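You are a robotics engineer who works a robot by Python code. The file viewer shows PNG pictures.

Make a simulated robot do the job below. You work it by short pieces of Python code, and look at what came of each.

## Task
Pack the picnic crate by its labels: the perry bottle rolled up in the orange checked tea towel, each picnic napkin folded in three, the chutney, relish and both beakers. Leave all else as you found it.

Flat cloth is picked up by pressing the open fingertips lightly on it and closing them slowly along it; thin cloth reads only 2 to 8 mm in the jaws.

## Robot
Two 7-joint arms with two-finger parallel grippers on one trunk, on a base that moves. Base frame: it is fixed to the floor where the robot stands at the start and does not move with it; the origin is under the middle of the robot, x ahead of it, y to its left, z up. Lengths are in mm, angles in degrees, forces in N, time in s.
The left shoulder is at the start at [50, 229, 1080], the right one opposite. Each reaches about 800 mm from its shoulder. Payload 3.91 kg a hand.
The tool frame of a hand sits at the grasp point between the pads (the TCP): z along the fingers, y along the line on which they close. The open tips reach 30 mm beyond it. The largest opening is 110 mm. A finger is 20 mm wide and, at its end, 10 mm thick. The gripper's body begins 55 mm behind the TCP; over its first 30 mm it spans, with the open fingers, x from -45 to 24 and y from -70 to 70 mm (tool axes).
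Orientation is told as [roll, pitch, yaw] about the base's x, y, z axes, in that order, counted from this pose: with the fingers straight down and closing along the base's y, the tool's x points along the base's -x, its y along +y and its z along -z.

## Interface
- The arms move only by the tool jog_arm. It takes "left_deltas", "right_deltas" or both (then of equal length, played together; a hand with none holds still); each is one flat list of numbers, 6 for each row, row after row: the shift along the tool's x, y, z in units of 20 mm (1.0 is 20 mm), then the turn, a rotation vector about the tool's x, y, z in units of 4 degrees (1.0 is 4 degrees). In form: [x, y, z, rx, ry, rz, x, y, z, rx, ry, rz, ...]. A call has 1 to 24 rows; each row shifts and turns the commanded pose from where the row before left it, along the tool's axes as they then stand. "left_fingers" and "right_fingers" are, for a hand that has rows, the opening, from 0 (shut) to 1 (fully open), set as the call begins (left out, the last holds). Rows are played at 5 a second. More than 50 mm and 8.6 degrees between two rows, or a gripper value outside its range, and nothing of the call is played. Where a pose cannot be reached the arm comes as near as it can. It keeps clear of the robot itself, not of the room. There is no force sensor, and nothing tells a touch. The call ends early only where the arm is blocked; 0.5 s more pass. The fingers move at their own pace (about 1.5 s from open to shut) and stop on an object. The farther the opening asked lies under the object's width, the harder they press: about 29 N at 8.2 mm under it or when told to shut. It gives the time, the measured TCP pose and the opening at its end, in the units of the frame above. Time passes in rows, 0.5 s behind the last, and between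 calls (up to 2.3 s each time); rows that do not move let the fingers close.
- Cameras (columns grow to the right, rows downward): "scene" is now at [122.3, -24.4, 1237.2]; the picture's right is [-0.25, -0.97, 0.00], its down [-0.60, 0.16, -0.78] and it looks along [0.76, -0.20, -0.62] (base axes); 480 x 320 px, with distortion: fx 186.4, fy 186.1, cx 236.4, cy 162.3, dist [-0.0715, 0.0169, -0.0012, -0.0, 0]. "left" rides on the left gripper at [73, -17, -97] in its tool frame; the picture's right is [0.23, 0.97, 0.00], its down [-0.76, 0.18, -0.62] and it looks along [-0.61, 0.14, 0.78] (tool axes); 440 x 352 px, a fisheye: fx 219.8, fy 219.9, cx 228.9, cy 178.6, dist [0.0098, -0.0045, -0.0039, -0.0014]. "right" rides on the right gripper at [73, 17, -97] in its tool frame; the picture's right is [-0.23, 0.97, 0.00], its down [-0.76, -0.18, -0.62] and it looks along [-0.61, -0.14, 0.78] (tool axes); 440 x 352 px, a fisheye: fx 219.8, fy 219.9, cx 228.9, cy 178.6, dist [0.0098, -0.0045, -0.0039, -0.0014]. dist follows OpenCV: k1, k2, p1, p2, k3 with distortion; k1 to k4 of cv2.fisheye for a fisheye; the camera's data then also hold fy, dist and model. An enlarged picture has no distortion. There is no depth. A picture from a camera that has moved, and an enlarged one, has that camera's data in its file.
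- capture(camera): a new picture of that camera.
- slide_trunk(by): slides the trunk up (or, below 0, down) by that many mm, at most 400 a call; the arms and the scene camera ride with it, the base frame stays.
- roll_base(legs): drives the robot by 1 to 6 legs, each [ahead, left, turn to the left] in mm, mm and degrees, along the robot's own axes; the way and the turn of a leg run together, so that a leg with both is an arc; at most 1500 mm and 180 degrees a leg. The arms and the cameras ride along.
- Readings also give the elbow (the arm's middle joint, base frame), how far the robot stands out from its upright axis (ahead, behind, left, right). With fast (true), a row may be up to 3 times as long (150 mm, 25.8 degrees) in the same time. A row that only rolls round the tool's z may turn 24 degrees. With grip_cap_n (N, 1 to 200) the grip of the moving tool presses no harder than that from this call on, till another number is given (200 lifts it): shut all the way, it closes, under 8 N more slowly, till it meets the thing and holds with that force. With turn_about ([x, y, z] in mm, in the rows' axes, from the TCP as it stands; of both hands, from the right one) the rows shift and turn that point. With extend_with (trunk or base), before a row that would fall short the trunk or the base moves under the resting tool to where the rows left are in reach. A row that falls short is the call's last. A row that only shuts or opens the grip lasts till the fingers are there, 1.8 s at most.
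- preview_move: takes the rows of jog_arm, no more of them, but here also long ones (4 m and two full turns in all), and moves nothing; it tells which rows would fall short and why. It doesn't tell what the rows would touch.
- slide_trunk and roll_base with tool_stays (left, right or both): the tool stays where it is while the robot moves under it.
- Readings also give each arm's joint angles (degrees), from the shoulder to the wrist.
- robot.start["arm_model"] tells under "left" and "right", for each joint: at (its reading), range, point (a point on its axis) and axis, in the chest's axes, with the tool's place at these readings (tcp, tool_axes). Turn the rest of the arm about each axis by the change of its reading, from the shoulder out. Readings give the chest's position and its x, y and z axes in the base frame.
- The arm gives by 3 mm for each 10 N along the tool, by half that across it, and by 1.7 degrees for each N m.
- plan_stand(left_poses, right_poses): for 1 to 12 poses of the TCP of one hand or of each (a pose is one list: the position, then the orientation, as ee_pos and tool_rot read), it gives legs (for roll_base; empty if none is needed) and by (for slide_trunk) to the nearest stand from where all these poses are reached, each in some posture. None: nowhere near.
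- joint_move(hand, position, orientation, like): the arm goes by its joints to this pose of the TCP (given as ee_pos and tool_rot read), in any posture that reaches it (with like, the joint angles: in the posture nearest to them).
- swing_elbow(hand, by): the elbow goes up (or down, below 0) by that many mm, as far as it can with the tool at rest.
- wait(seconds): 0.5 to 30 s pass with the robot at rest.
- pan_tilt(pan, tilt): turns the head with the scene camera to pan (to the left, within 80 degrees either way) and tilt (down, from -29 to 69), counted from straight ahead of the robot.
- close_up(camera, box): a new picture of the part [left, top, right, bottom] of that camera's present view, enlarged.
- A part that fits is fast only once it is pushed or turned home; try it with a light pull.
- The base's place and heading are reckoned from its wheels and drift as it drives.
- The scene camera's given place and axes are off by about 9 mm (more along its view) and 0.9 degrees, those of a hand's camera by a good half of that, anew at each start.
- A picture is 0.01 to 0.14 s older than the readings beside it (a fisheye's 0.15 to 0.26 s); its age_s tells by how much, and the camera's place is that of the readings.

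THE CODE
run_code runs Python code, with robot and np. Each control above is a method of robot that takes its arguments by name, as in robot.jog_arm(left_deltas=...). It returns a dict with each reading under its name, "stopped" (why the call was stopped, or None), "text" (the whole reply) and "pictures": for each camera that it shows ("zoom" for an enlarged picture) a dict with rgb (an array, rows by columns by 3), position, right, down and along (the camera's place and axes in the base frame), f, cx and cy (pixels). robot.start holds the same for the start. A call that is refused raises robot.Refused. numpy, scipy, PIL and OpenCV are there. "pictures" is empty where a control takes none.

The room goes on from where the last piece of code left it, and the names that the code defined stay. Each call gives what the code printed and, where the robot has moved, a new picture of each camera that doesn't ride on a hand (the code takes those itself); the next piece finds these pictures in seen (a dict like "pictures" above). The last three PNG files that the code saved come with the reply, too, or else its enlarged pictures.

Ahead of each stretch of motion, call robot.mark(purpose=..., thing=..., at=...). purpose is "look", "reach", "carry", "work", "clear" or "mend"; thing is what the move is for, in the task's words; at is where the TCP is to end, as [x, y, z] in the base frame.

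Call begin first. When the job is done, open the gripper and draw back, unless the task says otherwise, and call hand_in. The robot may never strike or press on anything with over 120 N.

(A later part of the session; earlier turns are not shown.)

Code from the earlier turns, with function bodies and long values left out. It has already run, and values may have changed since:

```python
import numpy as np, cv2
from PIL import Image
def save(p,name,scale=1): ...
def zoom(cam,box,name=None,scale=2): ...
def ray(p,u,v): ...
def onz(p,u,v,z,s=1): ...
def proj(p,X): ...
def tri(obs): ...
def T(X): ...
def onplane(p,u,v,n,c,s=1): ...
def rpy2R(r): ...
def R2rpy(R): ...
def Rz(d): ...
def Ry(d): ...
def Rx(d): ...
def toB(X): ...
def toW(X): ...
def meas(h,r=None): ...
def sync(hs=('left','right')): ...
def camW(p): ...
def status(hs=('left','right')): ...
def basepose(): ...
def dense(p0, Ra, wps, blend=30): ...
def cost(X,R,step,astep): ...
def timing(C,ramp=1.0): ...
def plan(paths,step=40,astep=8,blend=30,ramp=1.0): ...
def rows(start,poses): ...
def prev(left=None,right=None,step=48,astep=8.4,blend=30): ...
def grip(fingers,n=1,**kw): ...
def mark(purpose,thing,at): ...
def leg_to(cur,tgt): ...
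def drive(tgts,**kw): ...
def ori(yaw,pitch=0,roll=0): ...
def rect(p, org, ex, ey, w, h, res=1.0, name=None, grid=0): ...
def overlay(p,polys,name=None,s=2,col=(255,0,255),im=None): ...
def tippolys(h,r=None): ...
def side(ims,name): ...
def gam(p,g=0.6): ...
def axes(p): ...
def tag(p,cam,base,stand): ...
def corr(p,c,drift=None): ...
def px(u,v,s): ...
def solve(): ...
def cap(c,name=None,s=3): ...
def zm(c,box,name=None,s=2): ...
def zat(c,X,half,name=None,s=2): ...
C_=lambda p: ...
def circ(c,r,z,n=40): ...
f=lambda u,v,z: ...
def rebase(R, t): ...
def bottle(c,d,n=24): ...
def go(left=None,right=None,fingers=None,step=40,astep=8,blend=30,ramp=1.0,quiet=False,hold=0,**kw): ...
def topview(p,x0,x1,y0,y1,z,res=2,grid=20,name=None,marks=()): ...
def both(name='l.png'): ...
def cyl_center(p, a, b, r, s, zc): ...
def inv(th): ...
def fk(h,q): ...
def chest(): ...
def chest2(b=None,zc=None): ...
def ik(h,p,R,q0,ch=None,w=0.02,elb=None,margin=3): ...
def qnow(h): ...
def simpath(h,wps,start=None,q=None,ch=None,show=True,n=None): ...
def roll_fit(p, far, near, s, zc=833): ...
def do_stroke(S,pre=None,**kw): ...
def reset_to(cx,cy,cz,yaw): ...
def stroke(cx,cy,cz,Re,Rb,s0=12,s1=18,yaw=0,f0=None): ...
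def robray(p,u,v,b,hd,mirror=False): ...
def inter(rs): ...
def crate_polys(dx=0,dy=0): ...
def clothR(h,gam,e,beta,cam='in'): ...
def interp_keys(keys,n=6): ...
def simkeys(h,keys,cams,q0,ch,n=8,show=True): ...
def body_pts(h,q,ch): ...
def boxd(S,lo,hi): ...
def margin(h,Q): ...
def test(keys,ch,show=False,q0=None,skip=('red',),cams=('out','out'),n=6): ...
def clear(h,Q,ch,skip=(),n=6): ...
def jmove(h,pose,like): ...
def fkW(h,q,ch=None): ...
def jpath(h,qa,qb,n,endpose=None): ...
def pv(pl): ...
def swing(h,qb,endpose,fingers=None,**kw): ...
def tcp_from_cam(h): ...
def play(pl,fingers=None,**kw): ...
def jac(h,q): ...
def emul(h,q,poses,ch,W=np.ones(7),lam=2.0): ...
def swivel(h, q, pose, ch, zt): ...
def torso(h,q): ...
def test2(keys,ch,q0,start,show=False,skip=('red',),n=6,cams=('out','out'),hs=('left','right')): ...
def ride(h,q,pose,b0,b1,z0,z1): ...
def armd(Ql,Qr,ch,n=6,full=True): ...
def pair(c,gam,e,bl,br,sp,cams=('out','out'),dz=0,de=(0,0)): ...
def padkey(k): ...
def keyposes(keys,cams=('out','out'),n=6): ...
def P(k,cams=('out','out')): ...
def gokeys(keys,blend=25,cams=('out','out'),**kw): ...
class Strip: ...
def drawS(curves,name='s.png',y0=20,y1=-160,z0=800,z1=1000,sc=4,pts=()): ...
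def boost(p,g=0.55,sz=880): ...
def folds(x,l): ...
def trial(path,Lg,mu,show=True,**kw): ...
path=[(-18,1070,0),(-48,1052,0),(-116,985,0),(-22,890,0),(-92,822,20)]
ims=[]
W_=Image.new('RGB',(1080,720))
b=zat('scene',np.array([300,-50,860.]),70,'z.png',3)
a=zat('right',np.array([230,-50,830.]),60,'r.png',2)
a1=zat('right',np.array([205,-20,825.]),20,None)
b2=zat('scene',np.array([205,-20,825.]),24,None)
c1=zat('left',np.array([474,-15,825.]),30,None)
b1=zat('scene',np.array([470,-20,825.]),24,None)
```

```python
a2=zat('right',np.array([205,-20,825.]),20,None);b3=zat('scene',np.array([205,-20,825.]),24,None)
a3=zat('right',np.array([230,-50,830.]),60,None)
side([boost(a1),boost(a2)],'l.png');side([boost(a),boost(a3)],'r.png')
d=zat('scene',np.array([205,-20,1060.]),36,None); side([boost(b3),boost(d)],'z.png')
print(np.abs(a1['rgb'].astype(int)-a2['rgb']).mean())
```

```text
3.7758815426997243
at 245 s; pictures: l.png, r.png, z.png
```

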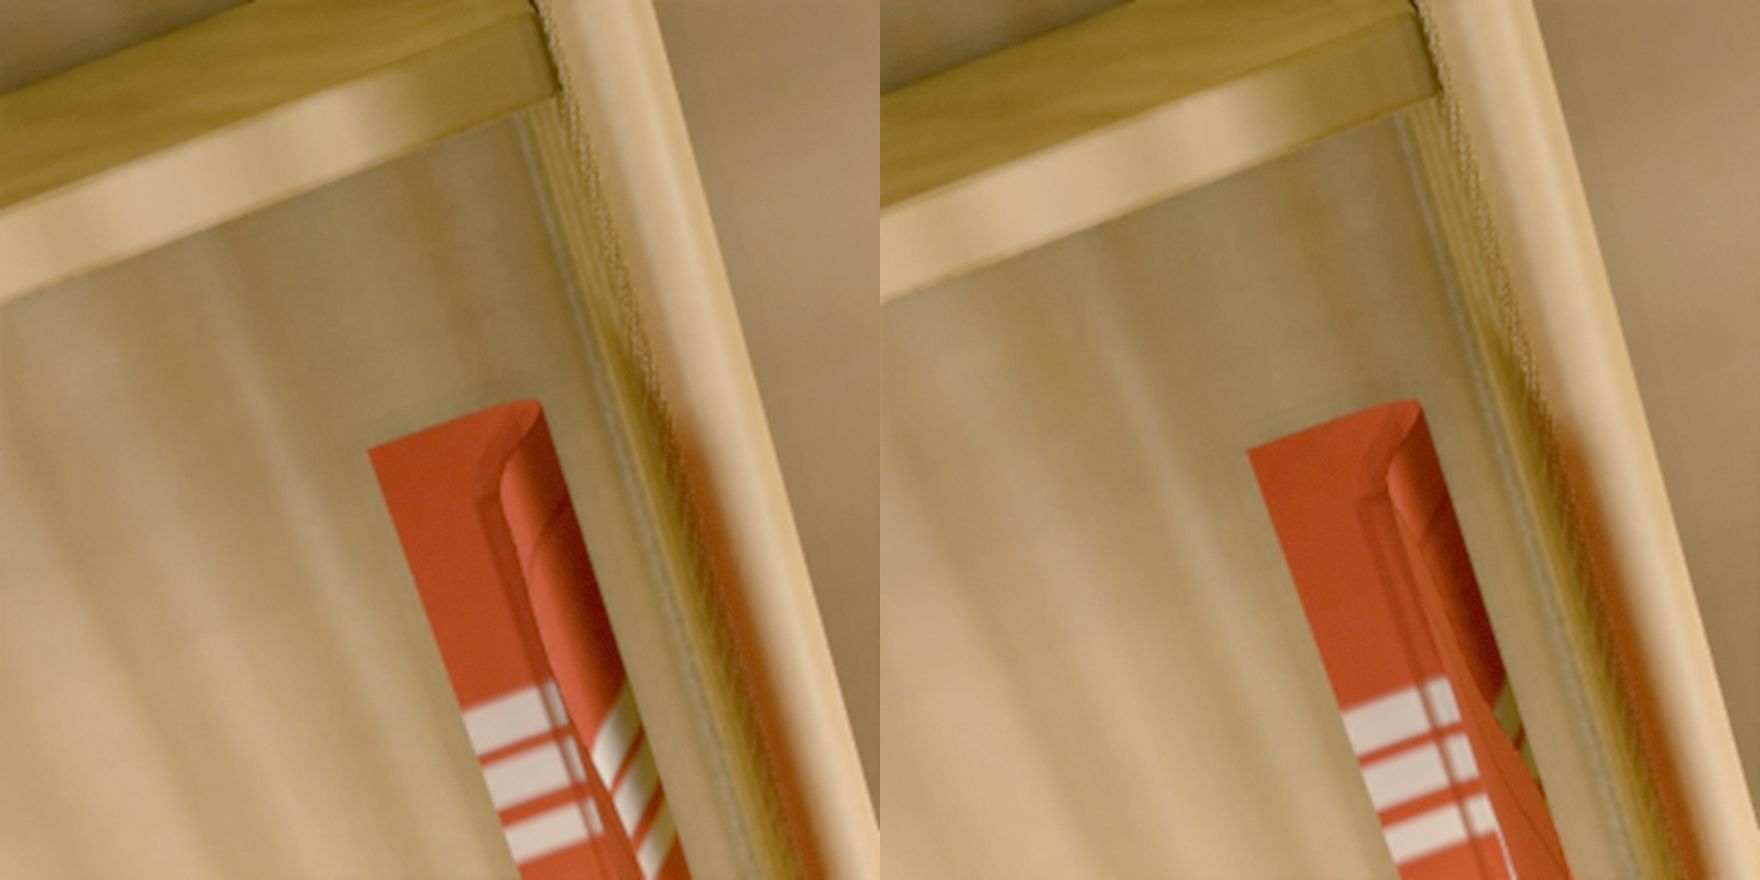

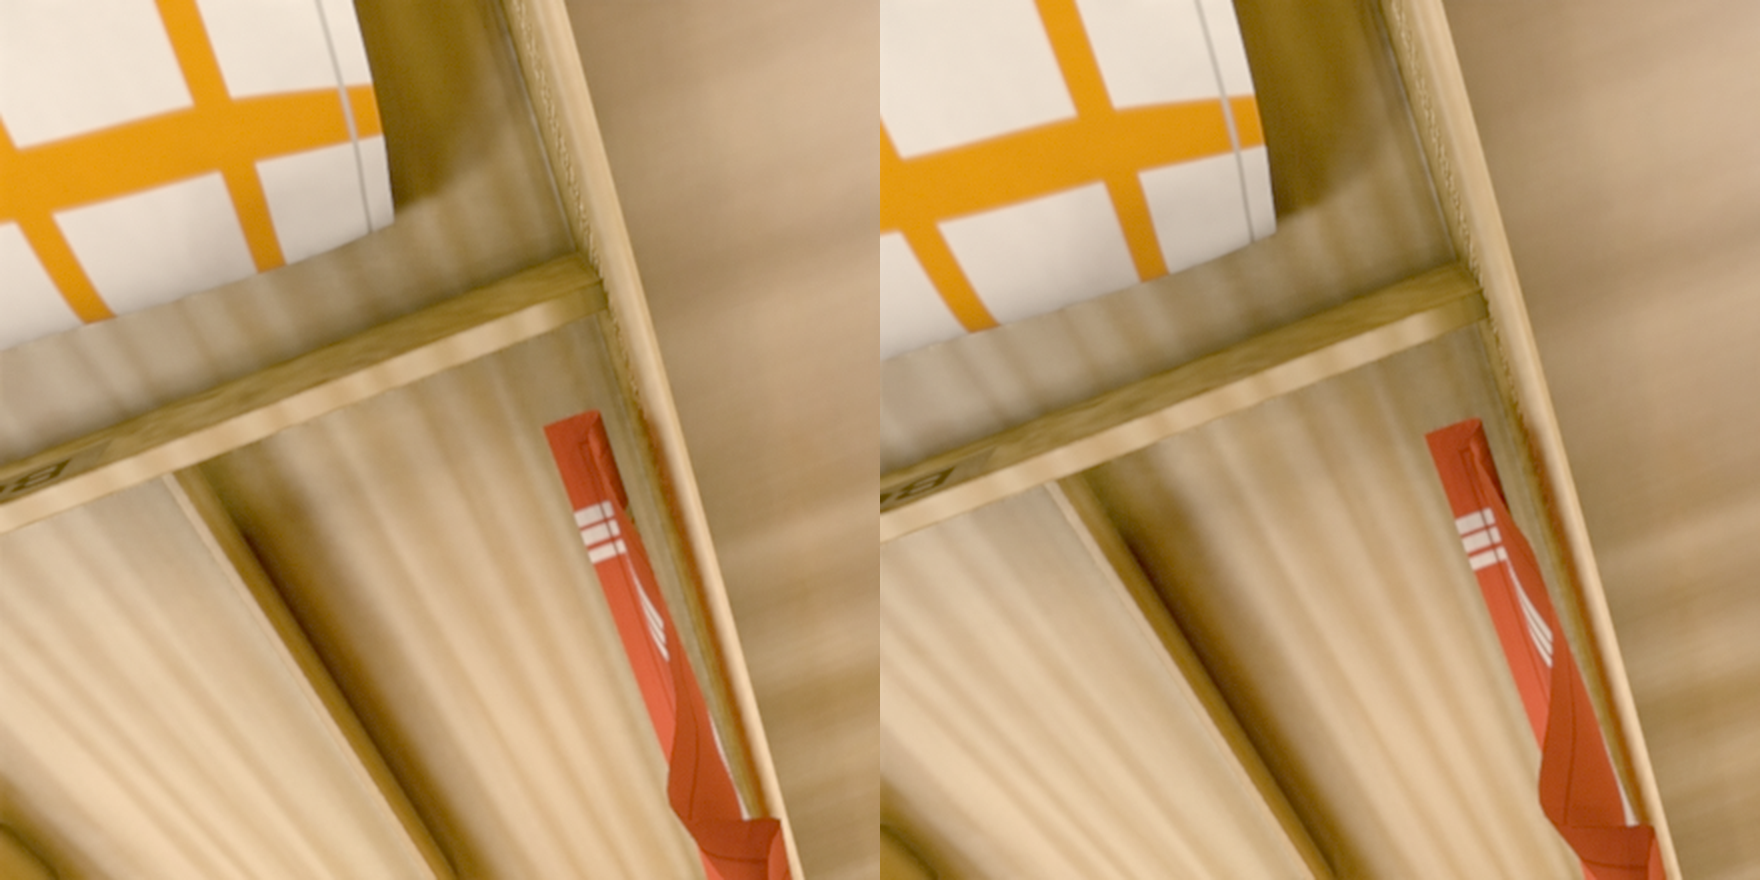

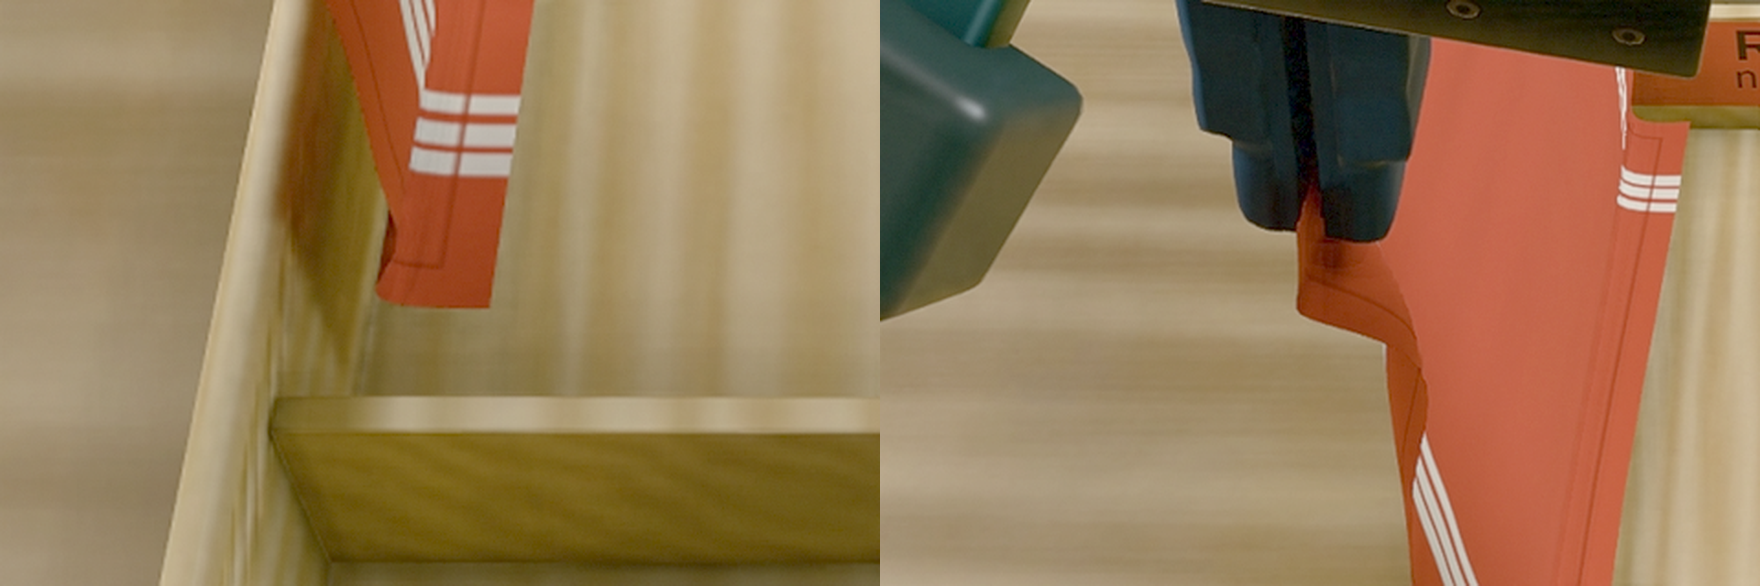

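```python
k2=[((331,-70,1074),-90,-90,-33,14,240,2,-12),((331,-105,1064),-90,-90,-31,14,240,2,-12),((331,-105,1048),-90,-90,-30,14,240,2,-10),((331,-85,1038),-90,-90,-29,13,240,0,-8),((331,-24,978),-90,-90,-24,12,240,0,-6)]
QQ=test2(k2,chest2(),{h:qnow(h) for h in ('left','right')},{h:meas(h) for h in ('left','right')})
mark('mend','red napkin',(331,-105,1048))
r=gokeys(k2[:3],step=12,astep=5,blend=12,hold=1)
mark('work','red napkin',(331,-24,978))
r=gokeys(k2[3:],step=10,astep=5,blend=10,hold=2)
b=zat('scene',np.array([300,-70,860.]),70,'z.png',3)
a=zat('right',np.array([230,-70,830.]),70,'r.png',2)
c=zat('left',np.array([470,-70,830.]),70,'l.png',2)
```

```text
left err 0 jump 1 torso 77 margin [ 84.  37.  69.  60. 105.  29.  46.] {'rail': (17, 0.0, 13)}
right err 0 jump 2 torso 53 margin [79. 24. 59. 27. 84. 22. 73.] {}
  arms (50, 0.0, (3, 24))
t=247.3 left pos [ 436.4 -104.4 1074.4] rpy [   2.4   30.1 -178.5] err [ 0.4 -0.3  0.4] [-0.1 -0.1  0.3] w 1.5 q [  84.2   13.7  -75.9   77.4   56.   -84.9 -118.3] elb [ 189.7  153.8 1184.7]
t=247.3 right pos [ 206.9 -107.6 1076.2] rpy [ 10.6 -13.9  -2.6] err [ 3.2  2.4 -0.5] [ 0.3 -0.1 -0. ] w 1.9 q [ 87.7  17.7 -78.5 116.   77.4 -92.5  97.7] elb [ 182.5 -433.5 1199.9]
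t=250.2 left pos [ 438.7  -25.  1004.5] rpy [   0.1   24.  -179.6] err [-0.  -1.  -0.9] [-0.1 -0.   0.4] w 1.5 q [  77.8   23.4  -77.    78.8   58.1  -81.4 -125.6] elb [ 167.8  202.6 1152.6]
t=250.2 right pos [ 206.9  -24.4 1005.7] rpy [  6.3 -11.8  -1.1] err [ 2.1  2.6 -1.5] [0.2 0.1 0.2] w 1.9 q [ 83.4   0.7 -87.6  99.1  71.3 -88.9  98.2] elb [ 192.1 -345.  1173.9]
at 253 s; pictures: scene, z.png, r.png, l.png
```

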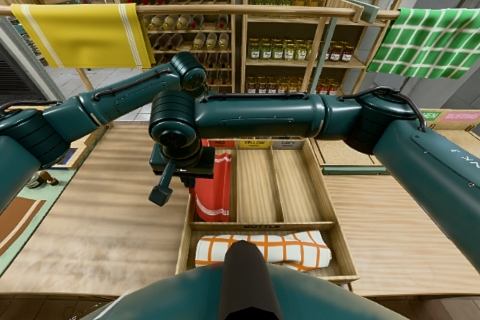

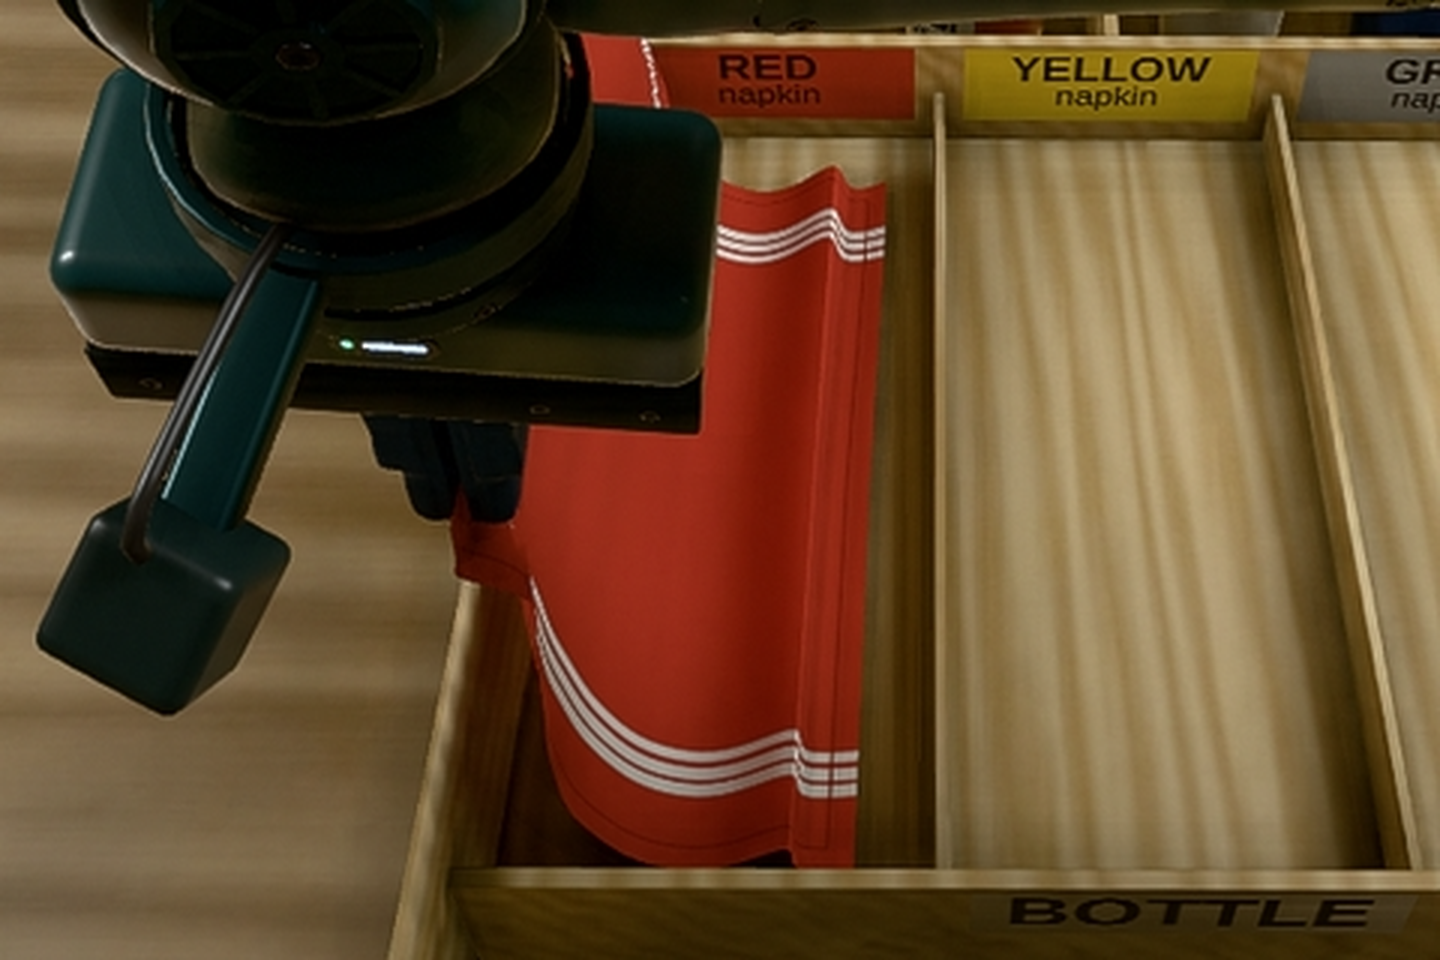

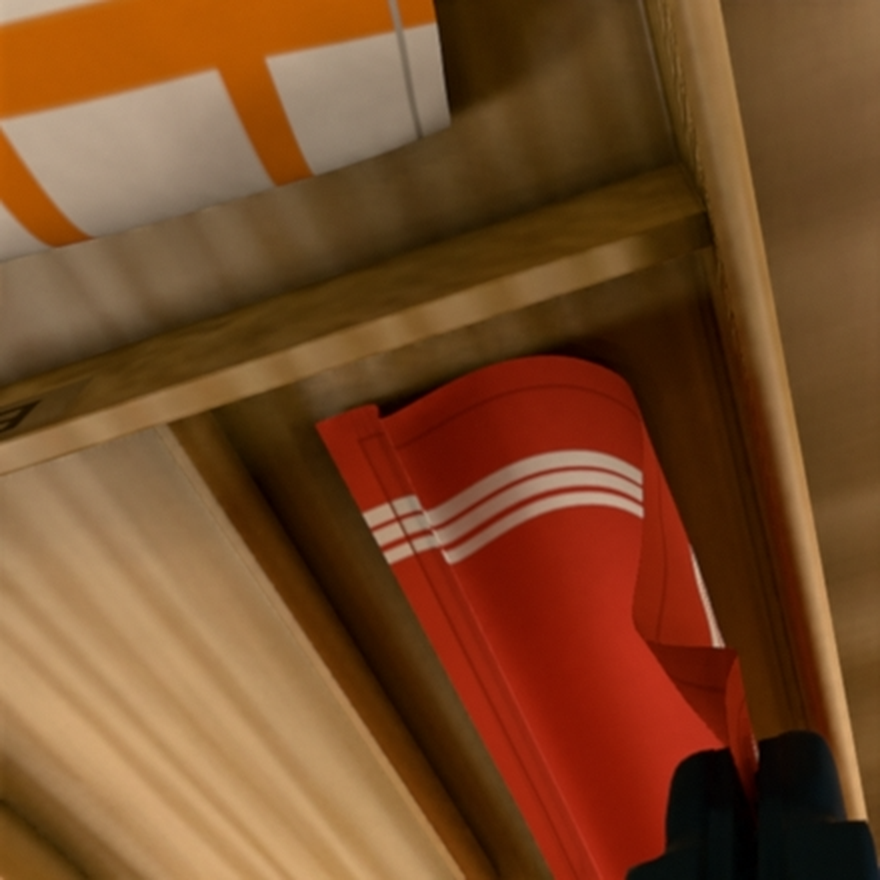

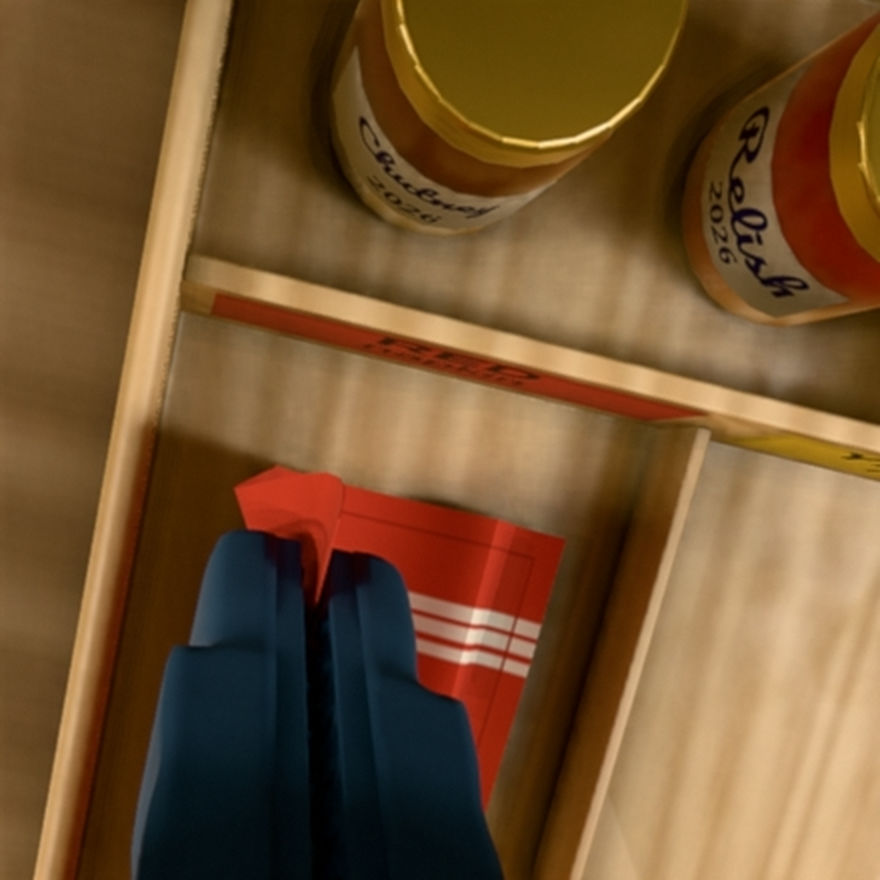

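```python
print(tri([(b,886,183,3),(c,565,540,2)]),tri([(b,834,166,3),(c,500,520,2)]))
b1=zat('scene',np.array([474,-85,815.]),22,None);b2=zat('scene',np.array([215,-85,815.]),24,None)
a1=zat('right',np.array([205,-85,815.]),24,None);c1=zat('left',np.array([465,-95,815.]),24,None)
side([boost(c1),boost(a1)],'l.png');side([boost(b1),boost(b2)],'z.png')
Xf=onz(c,565,540,809.5,2)[0];print(Xf)
for uv in [(722,183),(745,189),(765,192),(790,186),(834,166),(853,187),(886,183)]: print('far',onplane(b,*uv,[1,0,0],Xf,3).round(1))
Xn=onz(a,317,425,809.5,2)[0];print(Xn)
for uv in [(317,425),(377,403),(380,418),(420,398),(460,375),(500,360),(540,355),(580,360),(610,370),(632,385),(645,430)]: print('near',onplane(a,*uv,[1,0,0],Xn,2).round(1))
```

```text
(array([ 467.9, -115.8,  818.5]), [0.7, 0.7]) (array([469.3, -95.3, 826.4]), [1.0, 1.0])
467.7404133730153
far [467.7 -52.1 818.9]
far [467.7 -60.9 815.6]
far [467.7 -68.7 813.9]
far [467.7 -78.7 817.3]
far [467.7 -96.4 828.5]
far [ 467.7 -103.5  816.9]
far [ 467.7 -116.5  819.2]
193.4005710895272
near [ 193.4 -109.9  809.5]
near [193.4 -93.3 807.3]
near [193.4 -91.1 819.7]
near [193.4 -80.7 814.3]
near [193.4 -70.3 806.3]
near [193.4 -59.2 804.6]
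near [193.4 -48.2 810.9]
near [193.4 -37.8 824.2]
near [193.4 -30.8 837.8]
near [193.4 -26.3 851.9]
near [193.4 -25.4 879.4]
at 256 s; pictures: l.png, z.png
```

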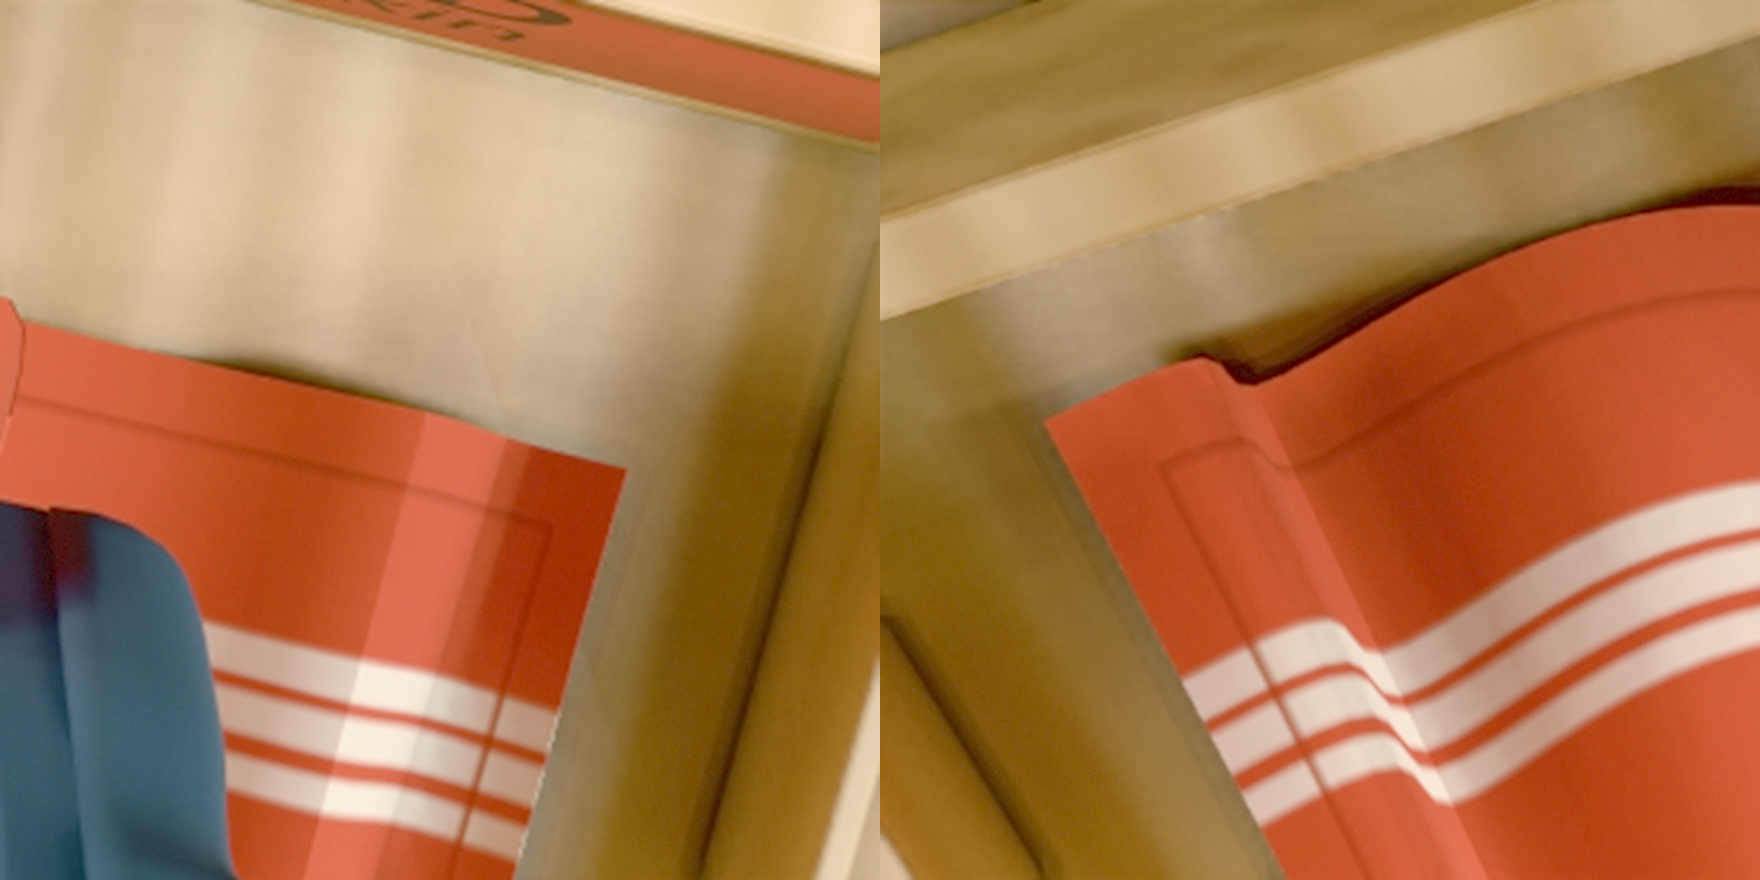

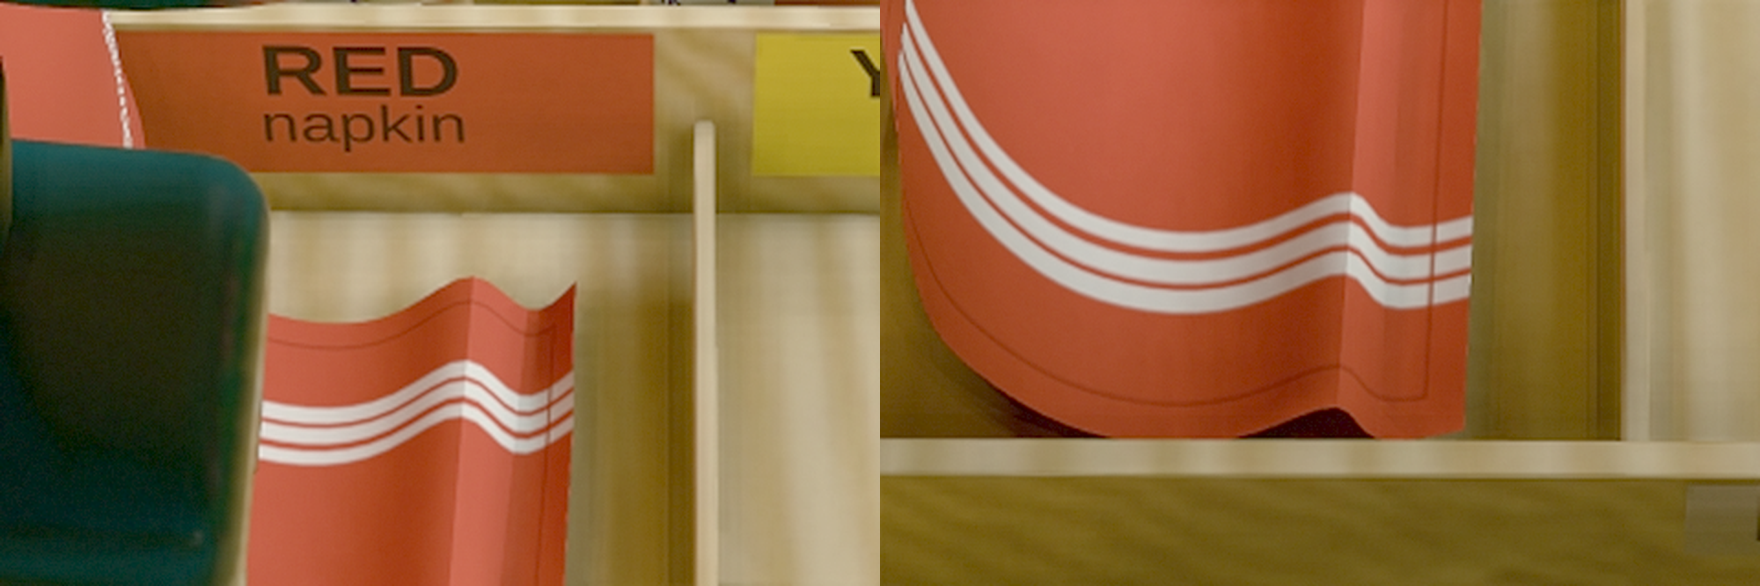

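```python
import copy
base={}
for Lg in (16,22):
    S=Strip(Lg,0.8,muc=0.8,held=25,walls=((-3,-1,873),(-133,1,835))); S.init((-121,1070)); S.run([(-121,1070,0),(-120,1065,0),(-96,1054,0),(-24,977,0)],ds=1.5); base[Lg]=S
obs=[onplane(a,*uv,[1,0,0],Xn+1.5,2)[1:]+[0,7] for uv in [(317,425),(377,403),(380,418),(420,398),(460,375),(500,360),(540,355),(580,360),(610,370),(632,385),(645,430)]]
ims=[drawS([base[16].x,base[22].x],None,z1=920,sc=3,pts=obs)]
def cont(S0,path):
    S=copy.deepcopy(S0); cs=[]
    for i in range(len(path)-1): cs.append(S.run(path[i:i+2],ds=1.5))
    cs.append(S.release(30)); x=S.x
    print(S.Lg,'foot',x[0].round(),'folds',folds(x,S.l),'end',x[-1].round(),'h',(x[:,1].max()-809.5).round()); return cs
for path in ([(-24,977,0),(-50,977,0),(-126,898,0),(-52,824,-10)],[(-24,977,0),(-70,977,0),(-128,898,0),(-52,824,-10)],[(-24,977,0),(-90,970,0),(-130,900,0),(-52,824,-10)]):
    print(path)
    for Lg in (16,22): cs=cont(base[Lg],path); ims.append(drawS(cs,None,z1=920,sc=3))
W_=Image.new('RGB',(1620,1080),'white');[W_.paste(im,((i%3)*540,(i//3)*360)) for i,im in enumerate(ims)];W_.save('s.png')
b1=zat('scene',np.array([474,-85,815.]),22,None);b2=zat('scene',np.array([215,-85,815.]),24,None);side([boost(b1),boost(b2)],'z.png')
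```

```text
[(-24, 977, 0), (-50, 977, 0), (-126, 898, 0), (-52, 824, -10)]
16 foot [-125.  809.] folds [(95, -34), (185, -116)] end [-26. 820.] h 17.0
22 foot [-124.  809.] folds [(95, -33), (190, -113)] end [-28. 826.] h 25.0
[(-24, 977, 0), (-70, 977, 0), (-128, 898, 0), (-52, 824, -10)]
16 foot [-125.  809.] folds [(90, -37), (180, -119)] end [-26. 816.] h 17.0
22 foot [-124.  809.] folds [(95, -35), (185, -116)] end [-28. 826.] h 25.0
[(-24, 977, 0), (-90, 970, 0), (-130, 900, 0), (-52, 824, -10)]
16 foot [-125.  809.] folds [(85, -41), (175, -123)] end [-28. 812.] h 17.0
22 foot [-124.  809.] folds [(90, -37), (185, -118)] end [-28. 824.] h 25.0
at 259 s; pictures: s.png, z.png
```

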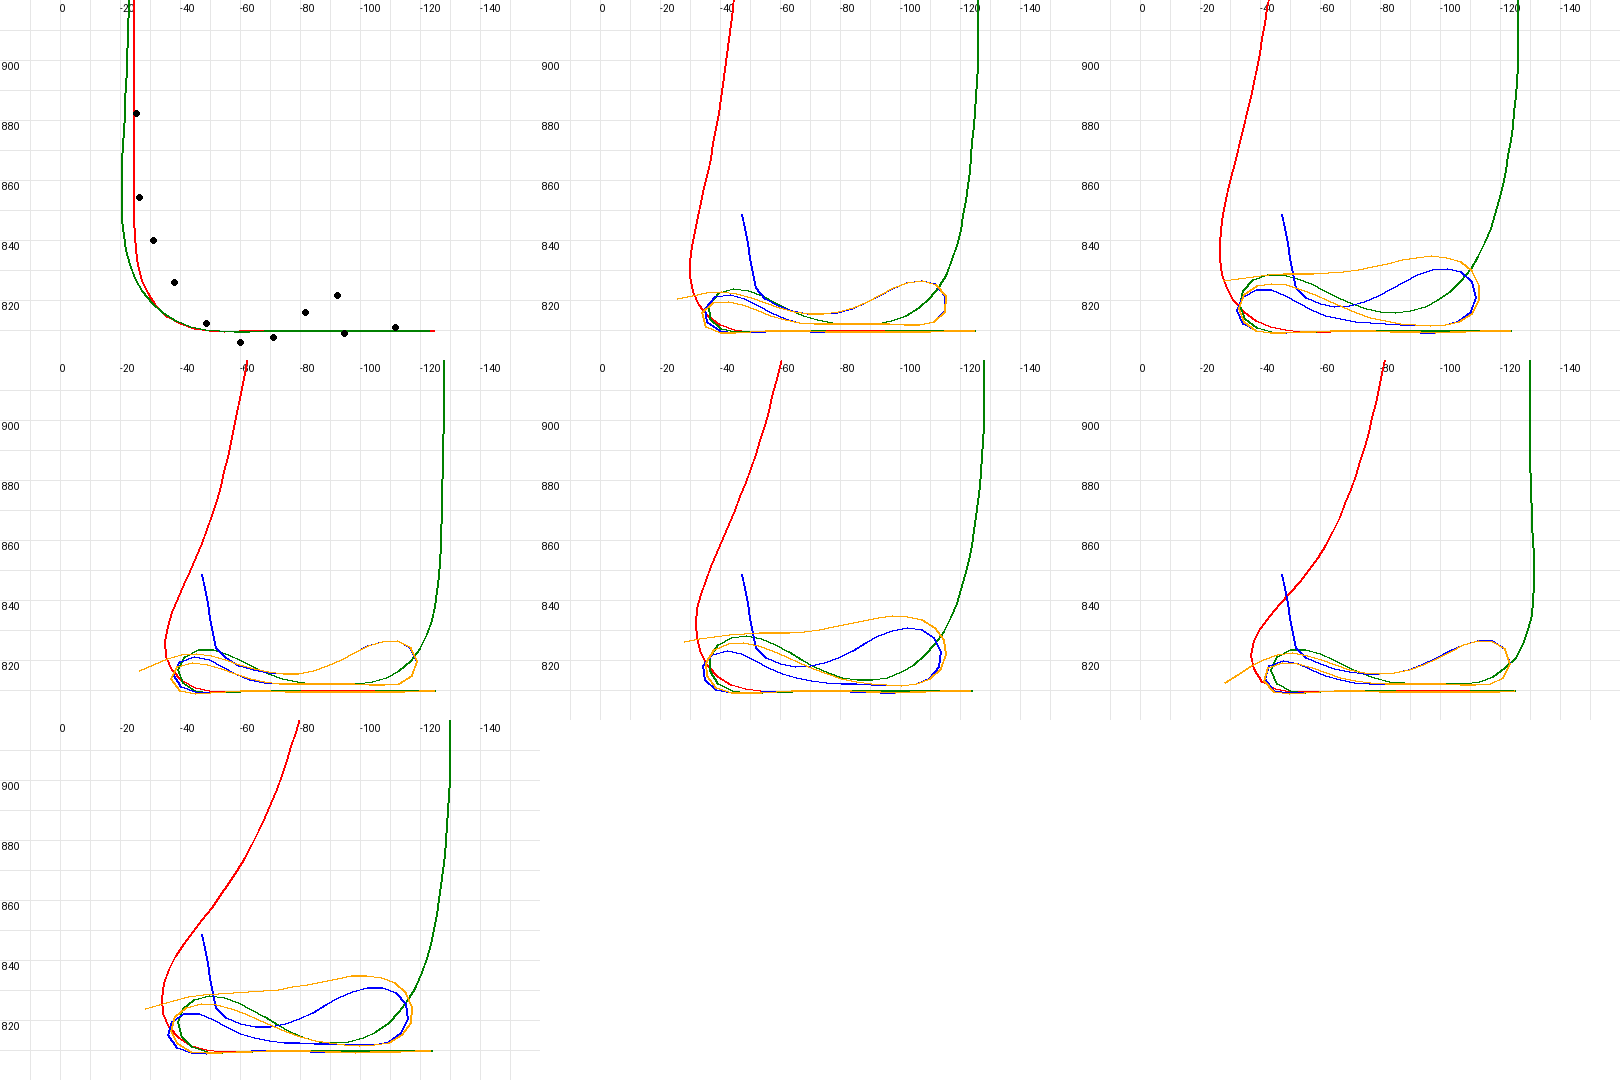

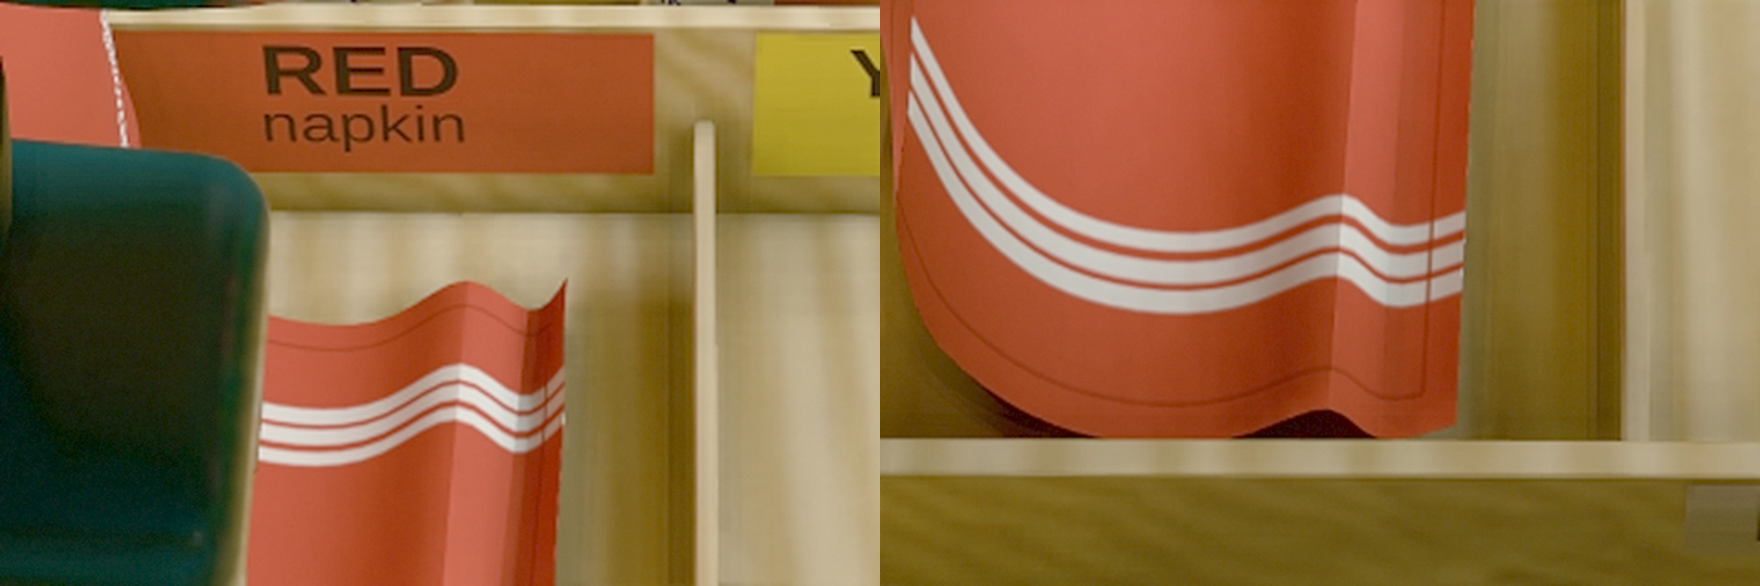

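```python
k3=[((331,-64,978),-90,-90,-24,12,240,0,-6),((331,-128,900),-90,-90,-20,12,240,0,-6)]
QQ=test2(k3,chest2(),{h:qnow(h) for h in ('left','right')},{h:meas(h) for h in ('left','right')})
mark('work','red napkin',(331,-128,900))
r=gokeys(k3,step=12,astep=5,blend=14,hold=2)
b=zat('scene',np.array([300,-70,840.]),70,'z.png',3)
a=zat('right',np.array([220,-70,825.]),70,'r.png',2)
c=zat('left',np.array([470,-70,825.]),70,'l.png',2)
```

```text
left err 0 jump 4 torso 54 margin [ 91.  27.  66.  55. 107.  33.  47.] {}
right err 0 jump 2 torso 67 margin [87. 32. 52. 30. 92. 26. 73.] {'roll': (37, 1.0, 10)}
  arms (61, 0.0, (3, 24))
t=262.4 left pos [ 441.6 -130.   927.6] rpy [   0.1   19.6 -179.6] err [ 0.9 -2.  -0.6] [-0.1  0.4  0.4] w 1.5 q [  74.1    3.5  -81.5   57.1   56.6  -76.  -124.4] elb [ 182.4   97.1 1127.9]
t=262.4 right pos [ 206.1 -129.3  927.4] rpy [  6.3 -11.8  -1.1] err [ 1.3  1.8 -1.8] [0.2 0.1 0.2] w 1.9 q [ 76.2  20.2 -94.8 113.5  61.9 -81.4  96. ] elb [ 168.  -449.4 1133.4]
at 265 s; pictures: scene, z.png, r.png, l.png
```

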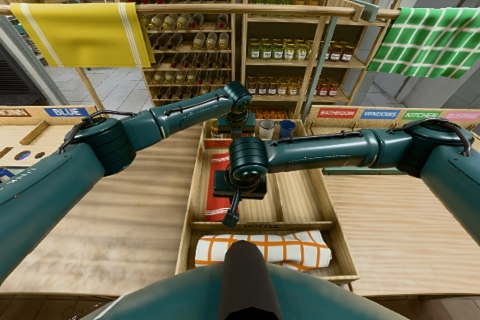

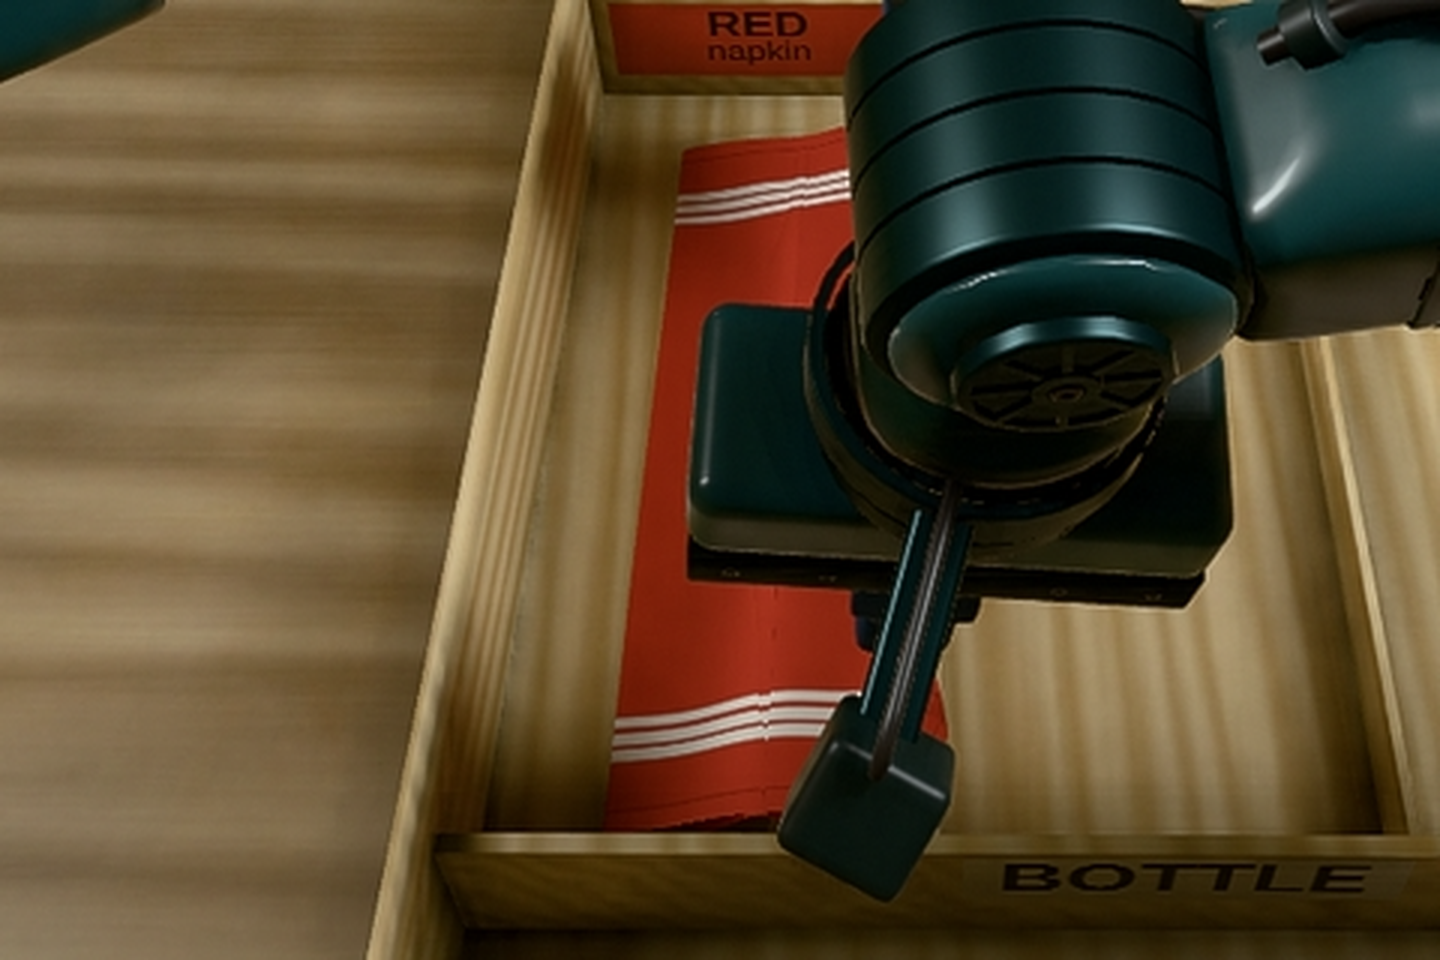

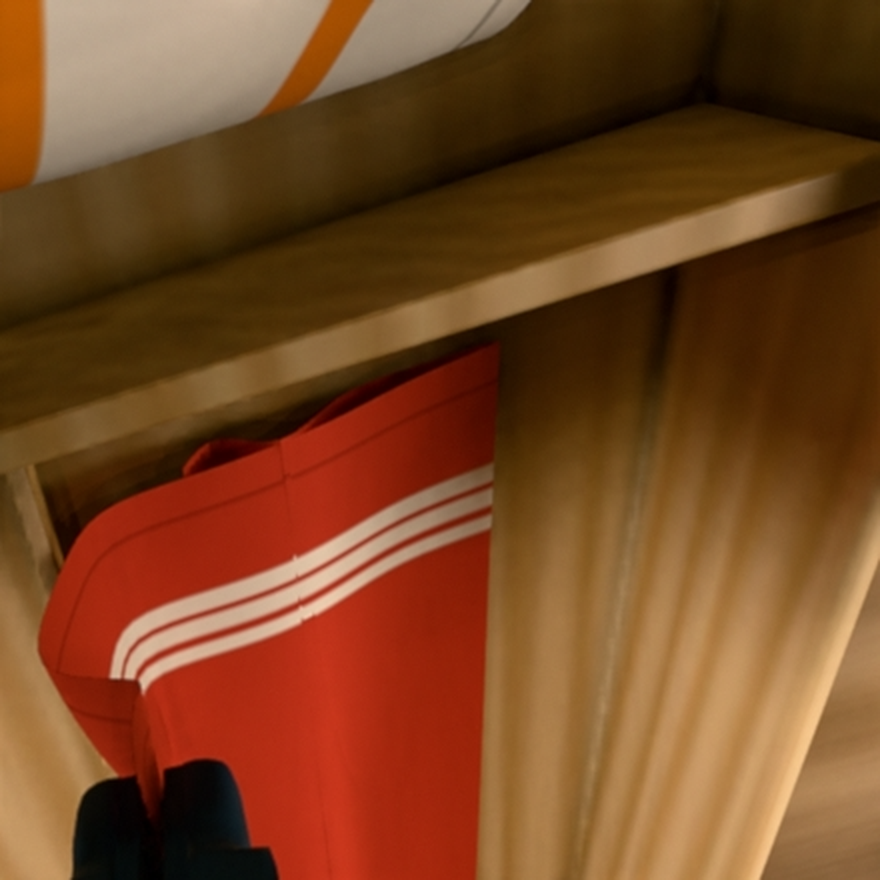

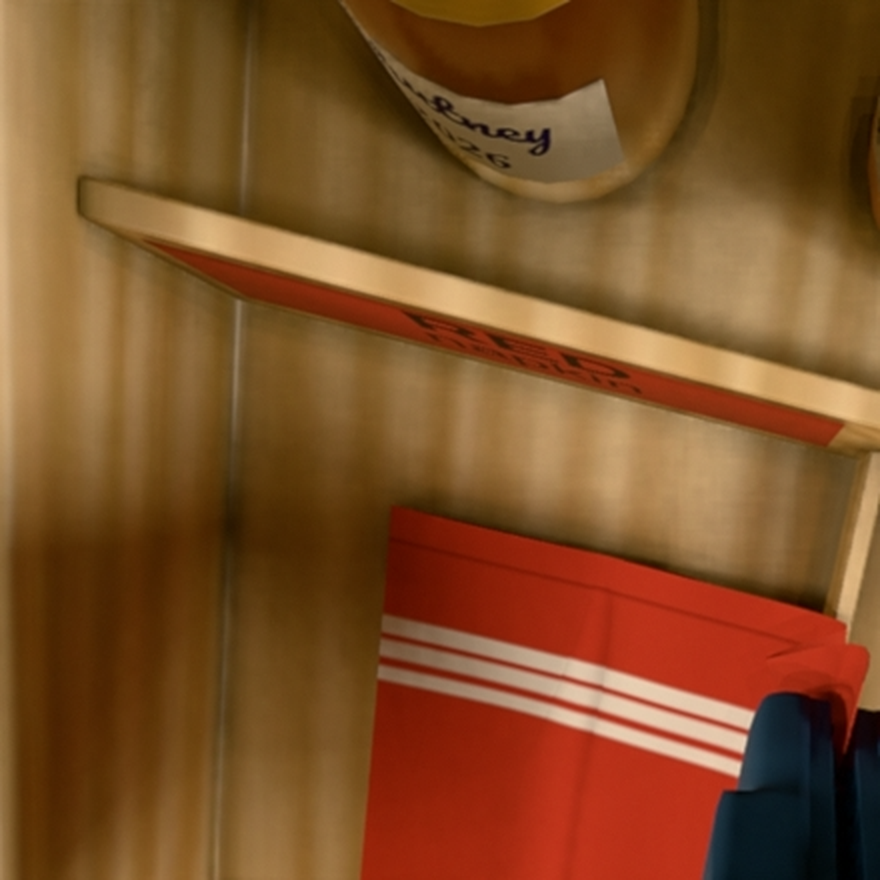

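```python
print('fold near',onz(a,499,343,811,2).round(1),onz(b,606,830,811,3).round(1),'far',onz(c,392,508,811,2).round(1),onz(b,682,152,811,3).round(1))
Xn=onz(a,499,343,811,2)[0]
for uv in [(499,343),(420,375),(340,418),(280,442),(200,470),(130,495),(95,520),(60,575),(40,640),(185,470),(210,440),(300,425),(400,372)]: print('near',uv,onplane(a,*uv,[1,0,0],Xn,2).round(1))
print(tri([(a,281,443,2),(b,766,822,3)]))
a1=zat('right',np.array([195,-100,820.]),30,None);b1=zat('scene',np.array([474,-65,815.]),22,None)
side([boost(a1),boost(b1)],'z.png')
```

```text
fold near [193.9 -37.8 811. ] [193.  -40.6 811. ] far [469.5 -38.6 811. ] [469.5 -39.8 811. ]
near (499, 343) [193.9 -37.8 811. ]
near (420, 375) [193.9 -54.9 814.5]
near (340, 418) [193.9 -73.3 822.7]
near (280, 442) [193.9 -85.7 825.1]
near (200, 470) [ 193.9 -101.8  826.6]
near (130, 495) [ 193.9 -116.   828. ]
near (95, 520) [ 193.9 -123.7  834.1]
near (60, 575) [ 193.9 -132.   851.4]
near (40, 640) [ 193.9 -137.2  871.3]
near (185, 470) [ 193.9 -104.5  824.5]
near (210, 440) [193.9 -97.5 814.3]
near (300, 425) [193.9 -80.6 820.3]
near (400, 372) [193.9 -57.4 810.1]
(array([189.1, -87.9, 831.1]), [2.6, 2.6])
at 267 s; pictures: z.png
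```

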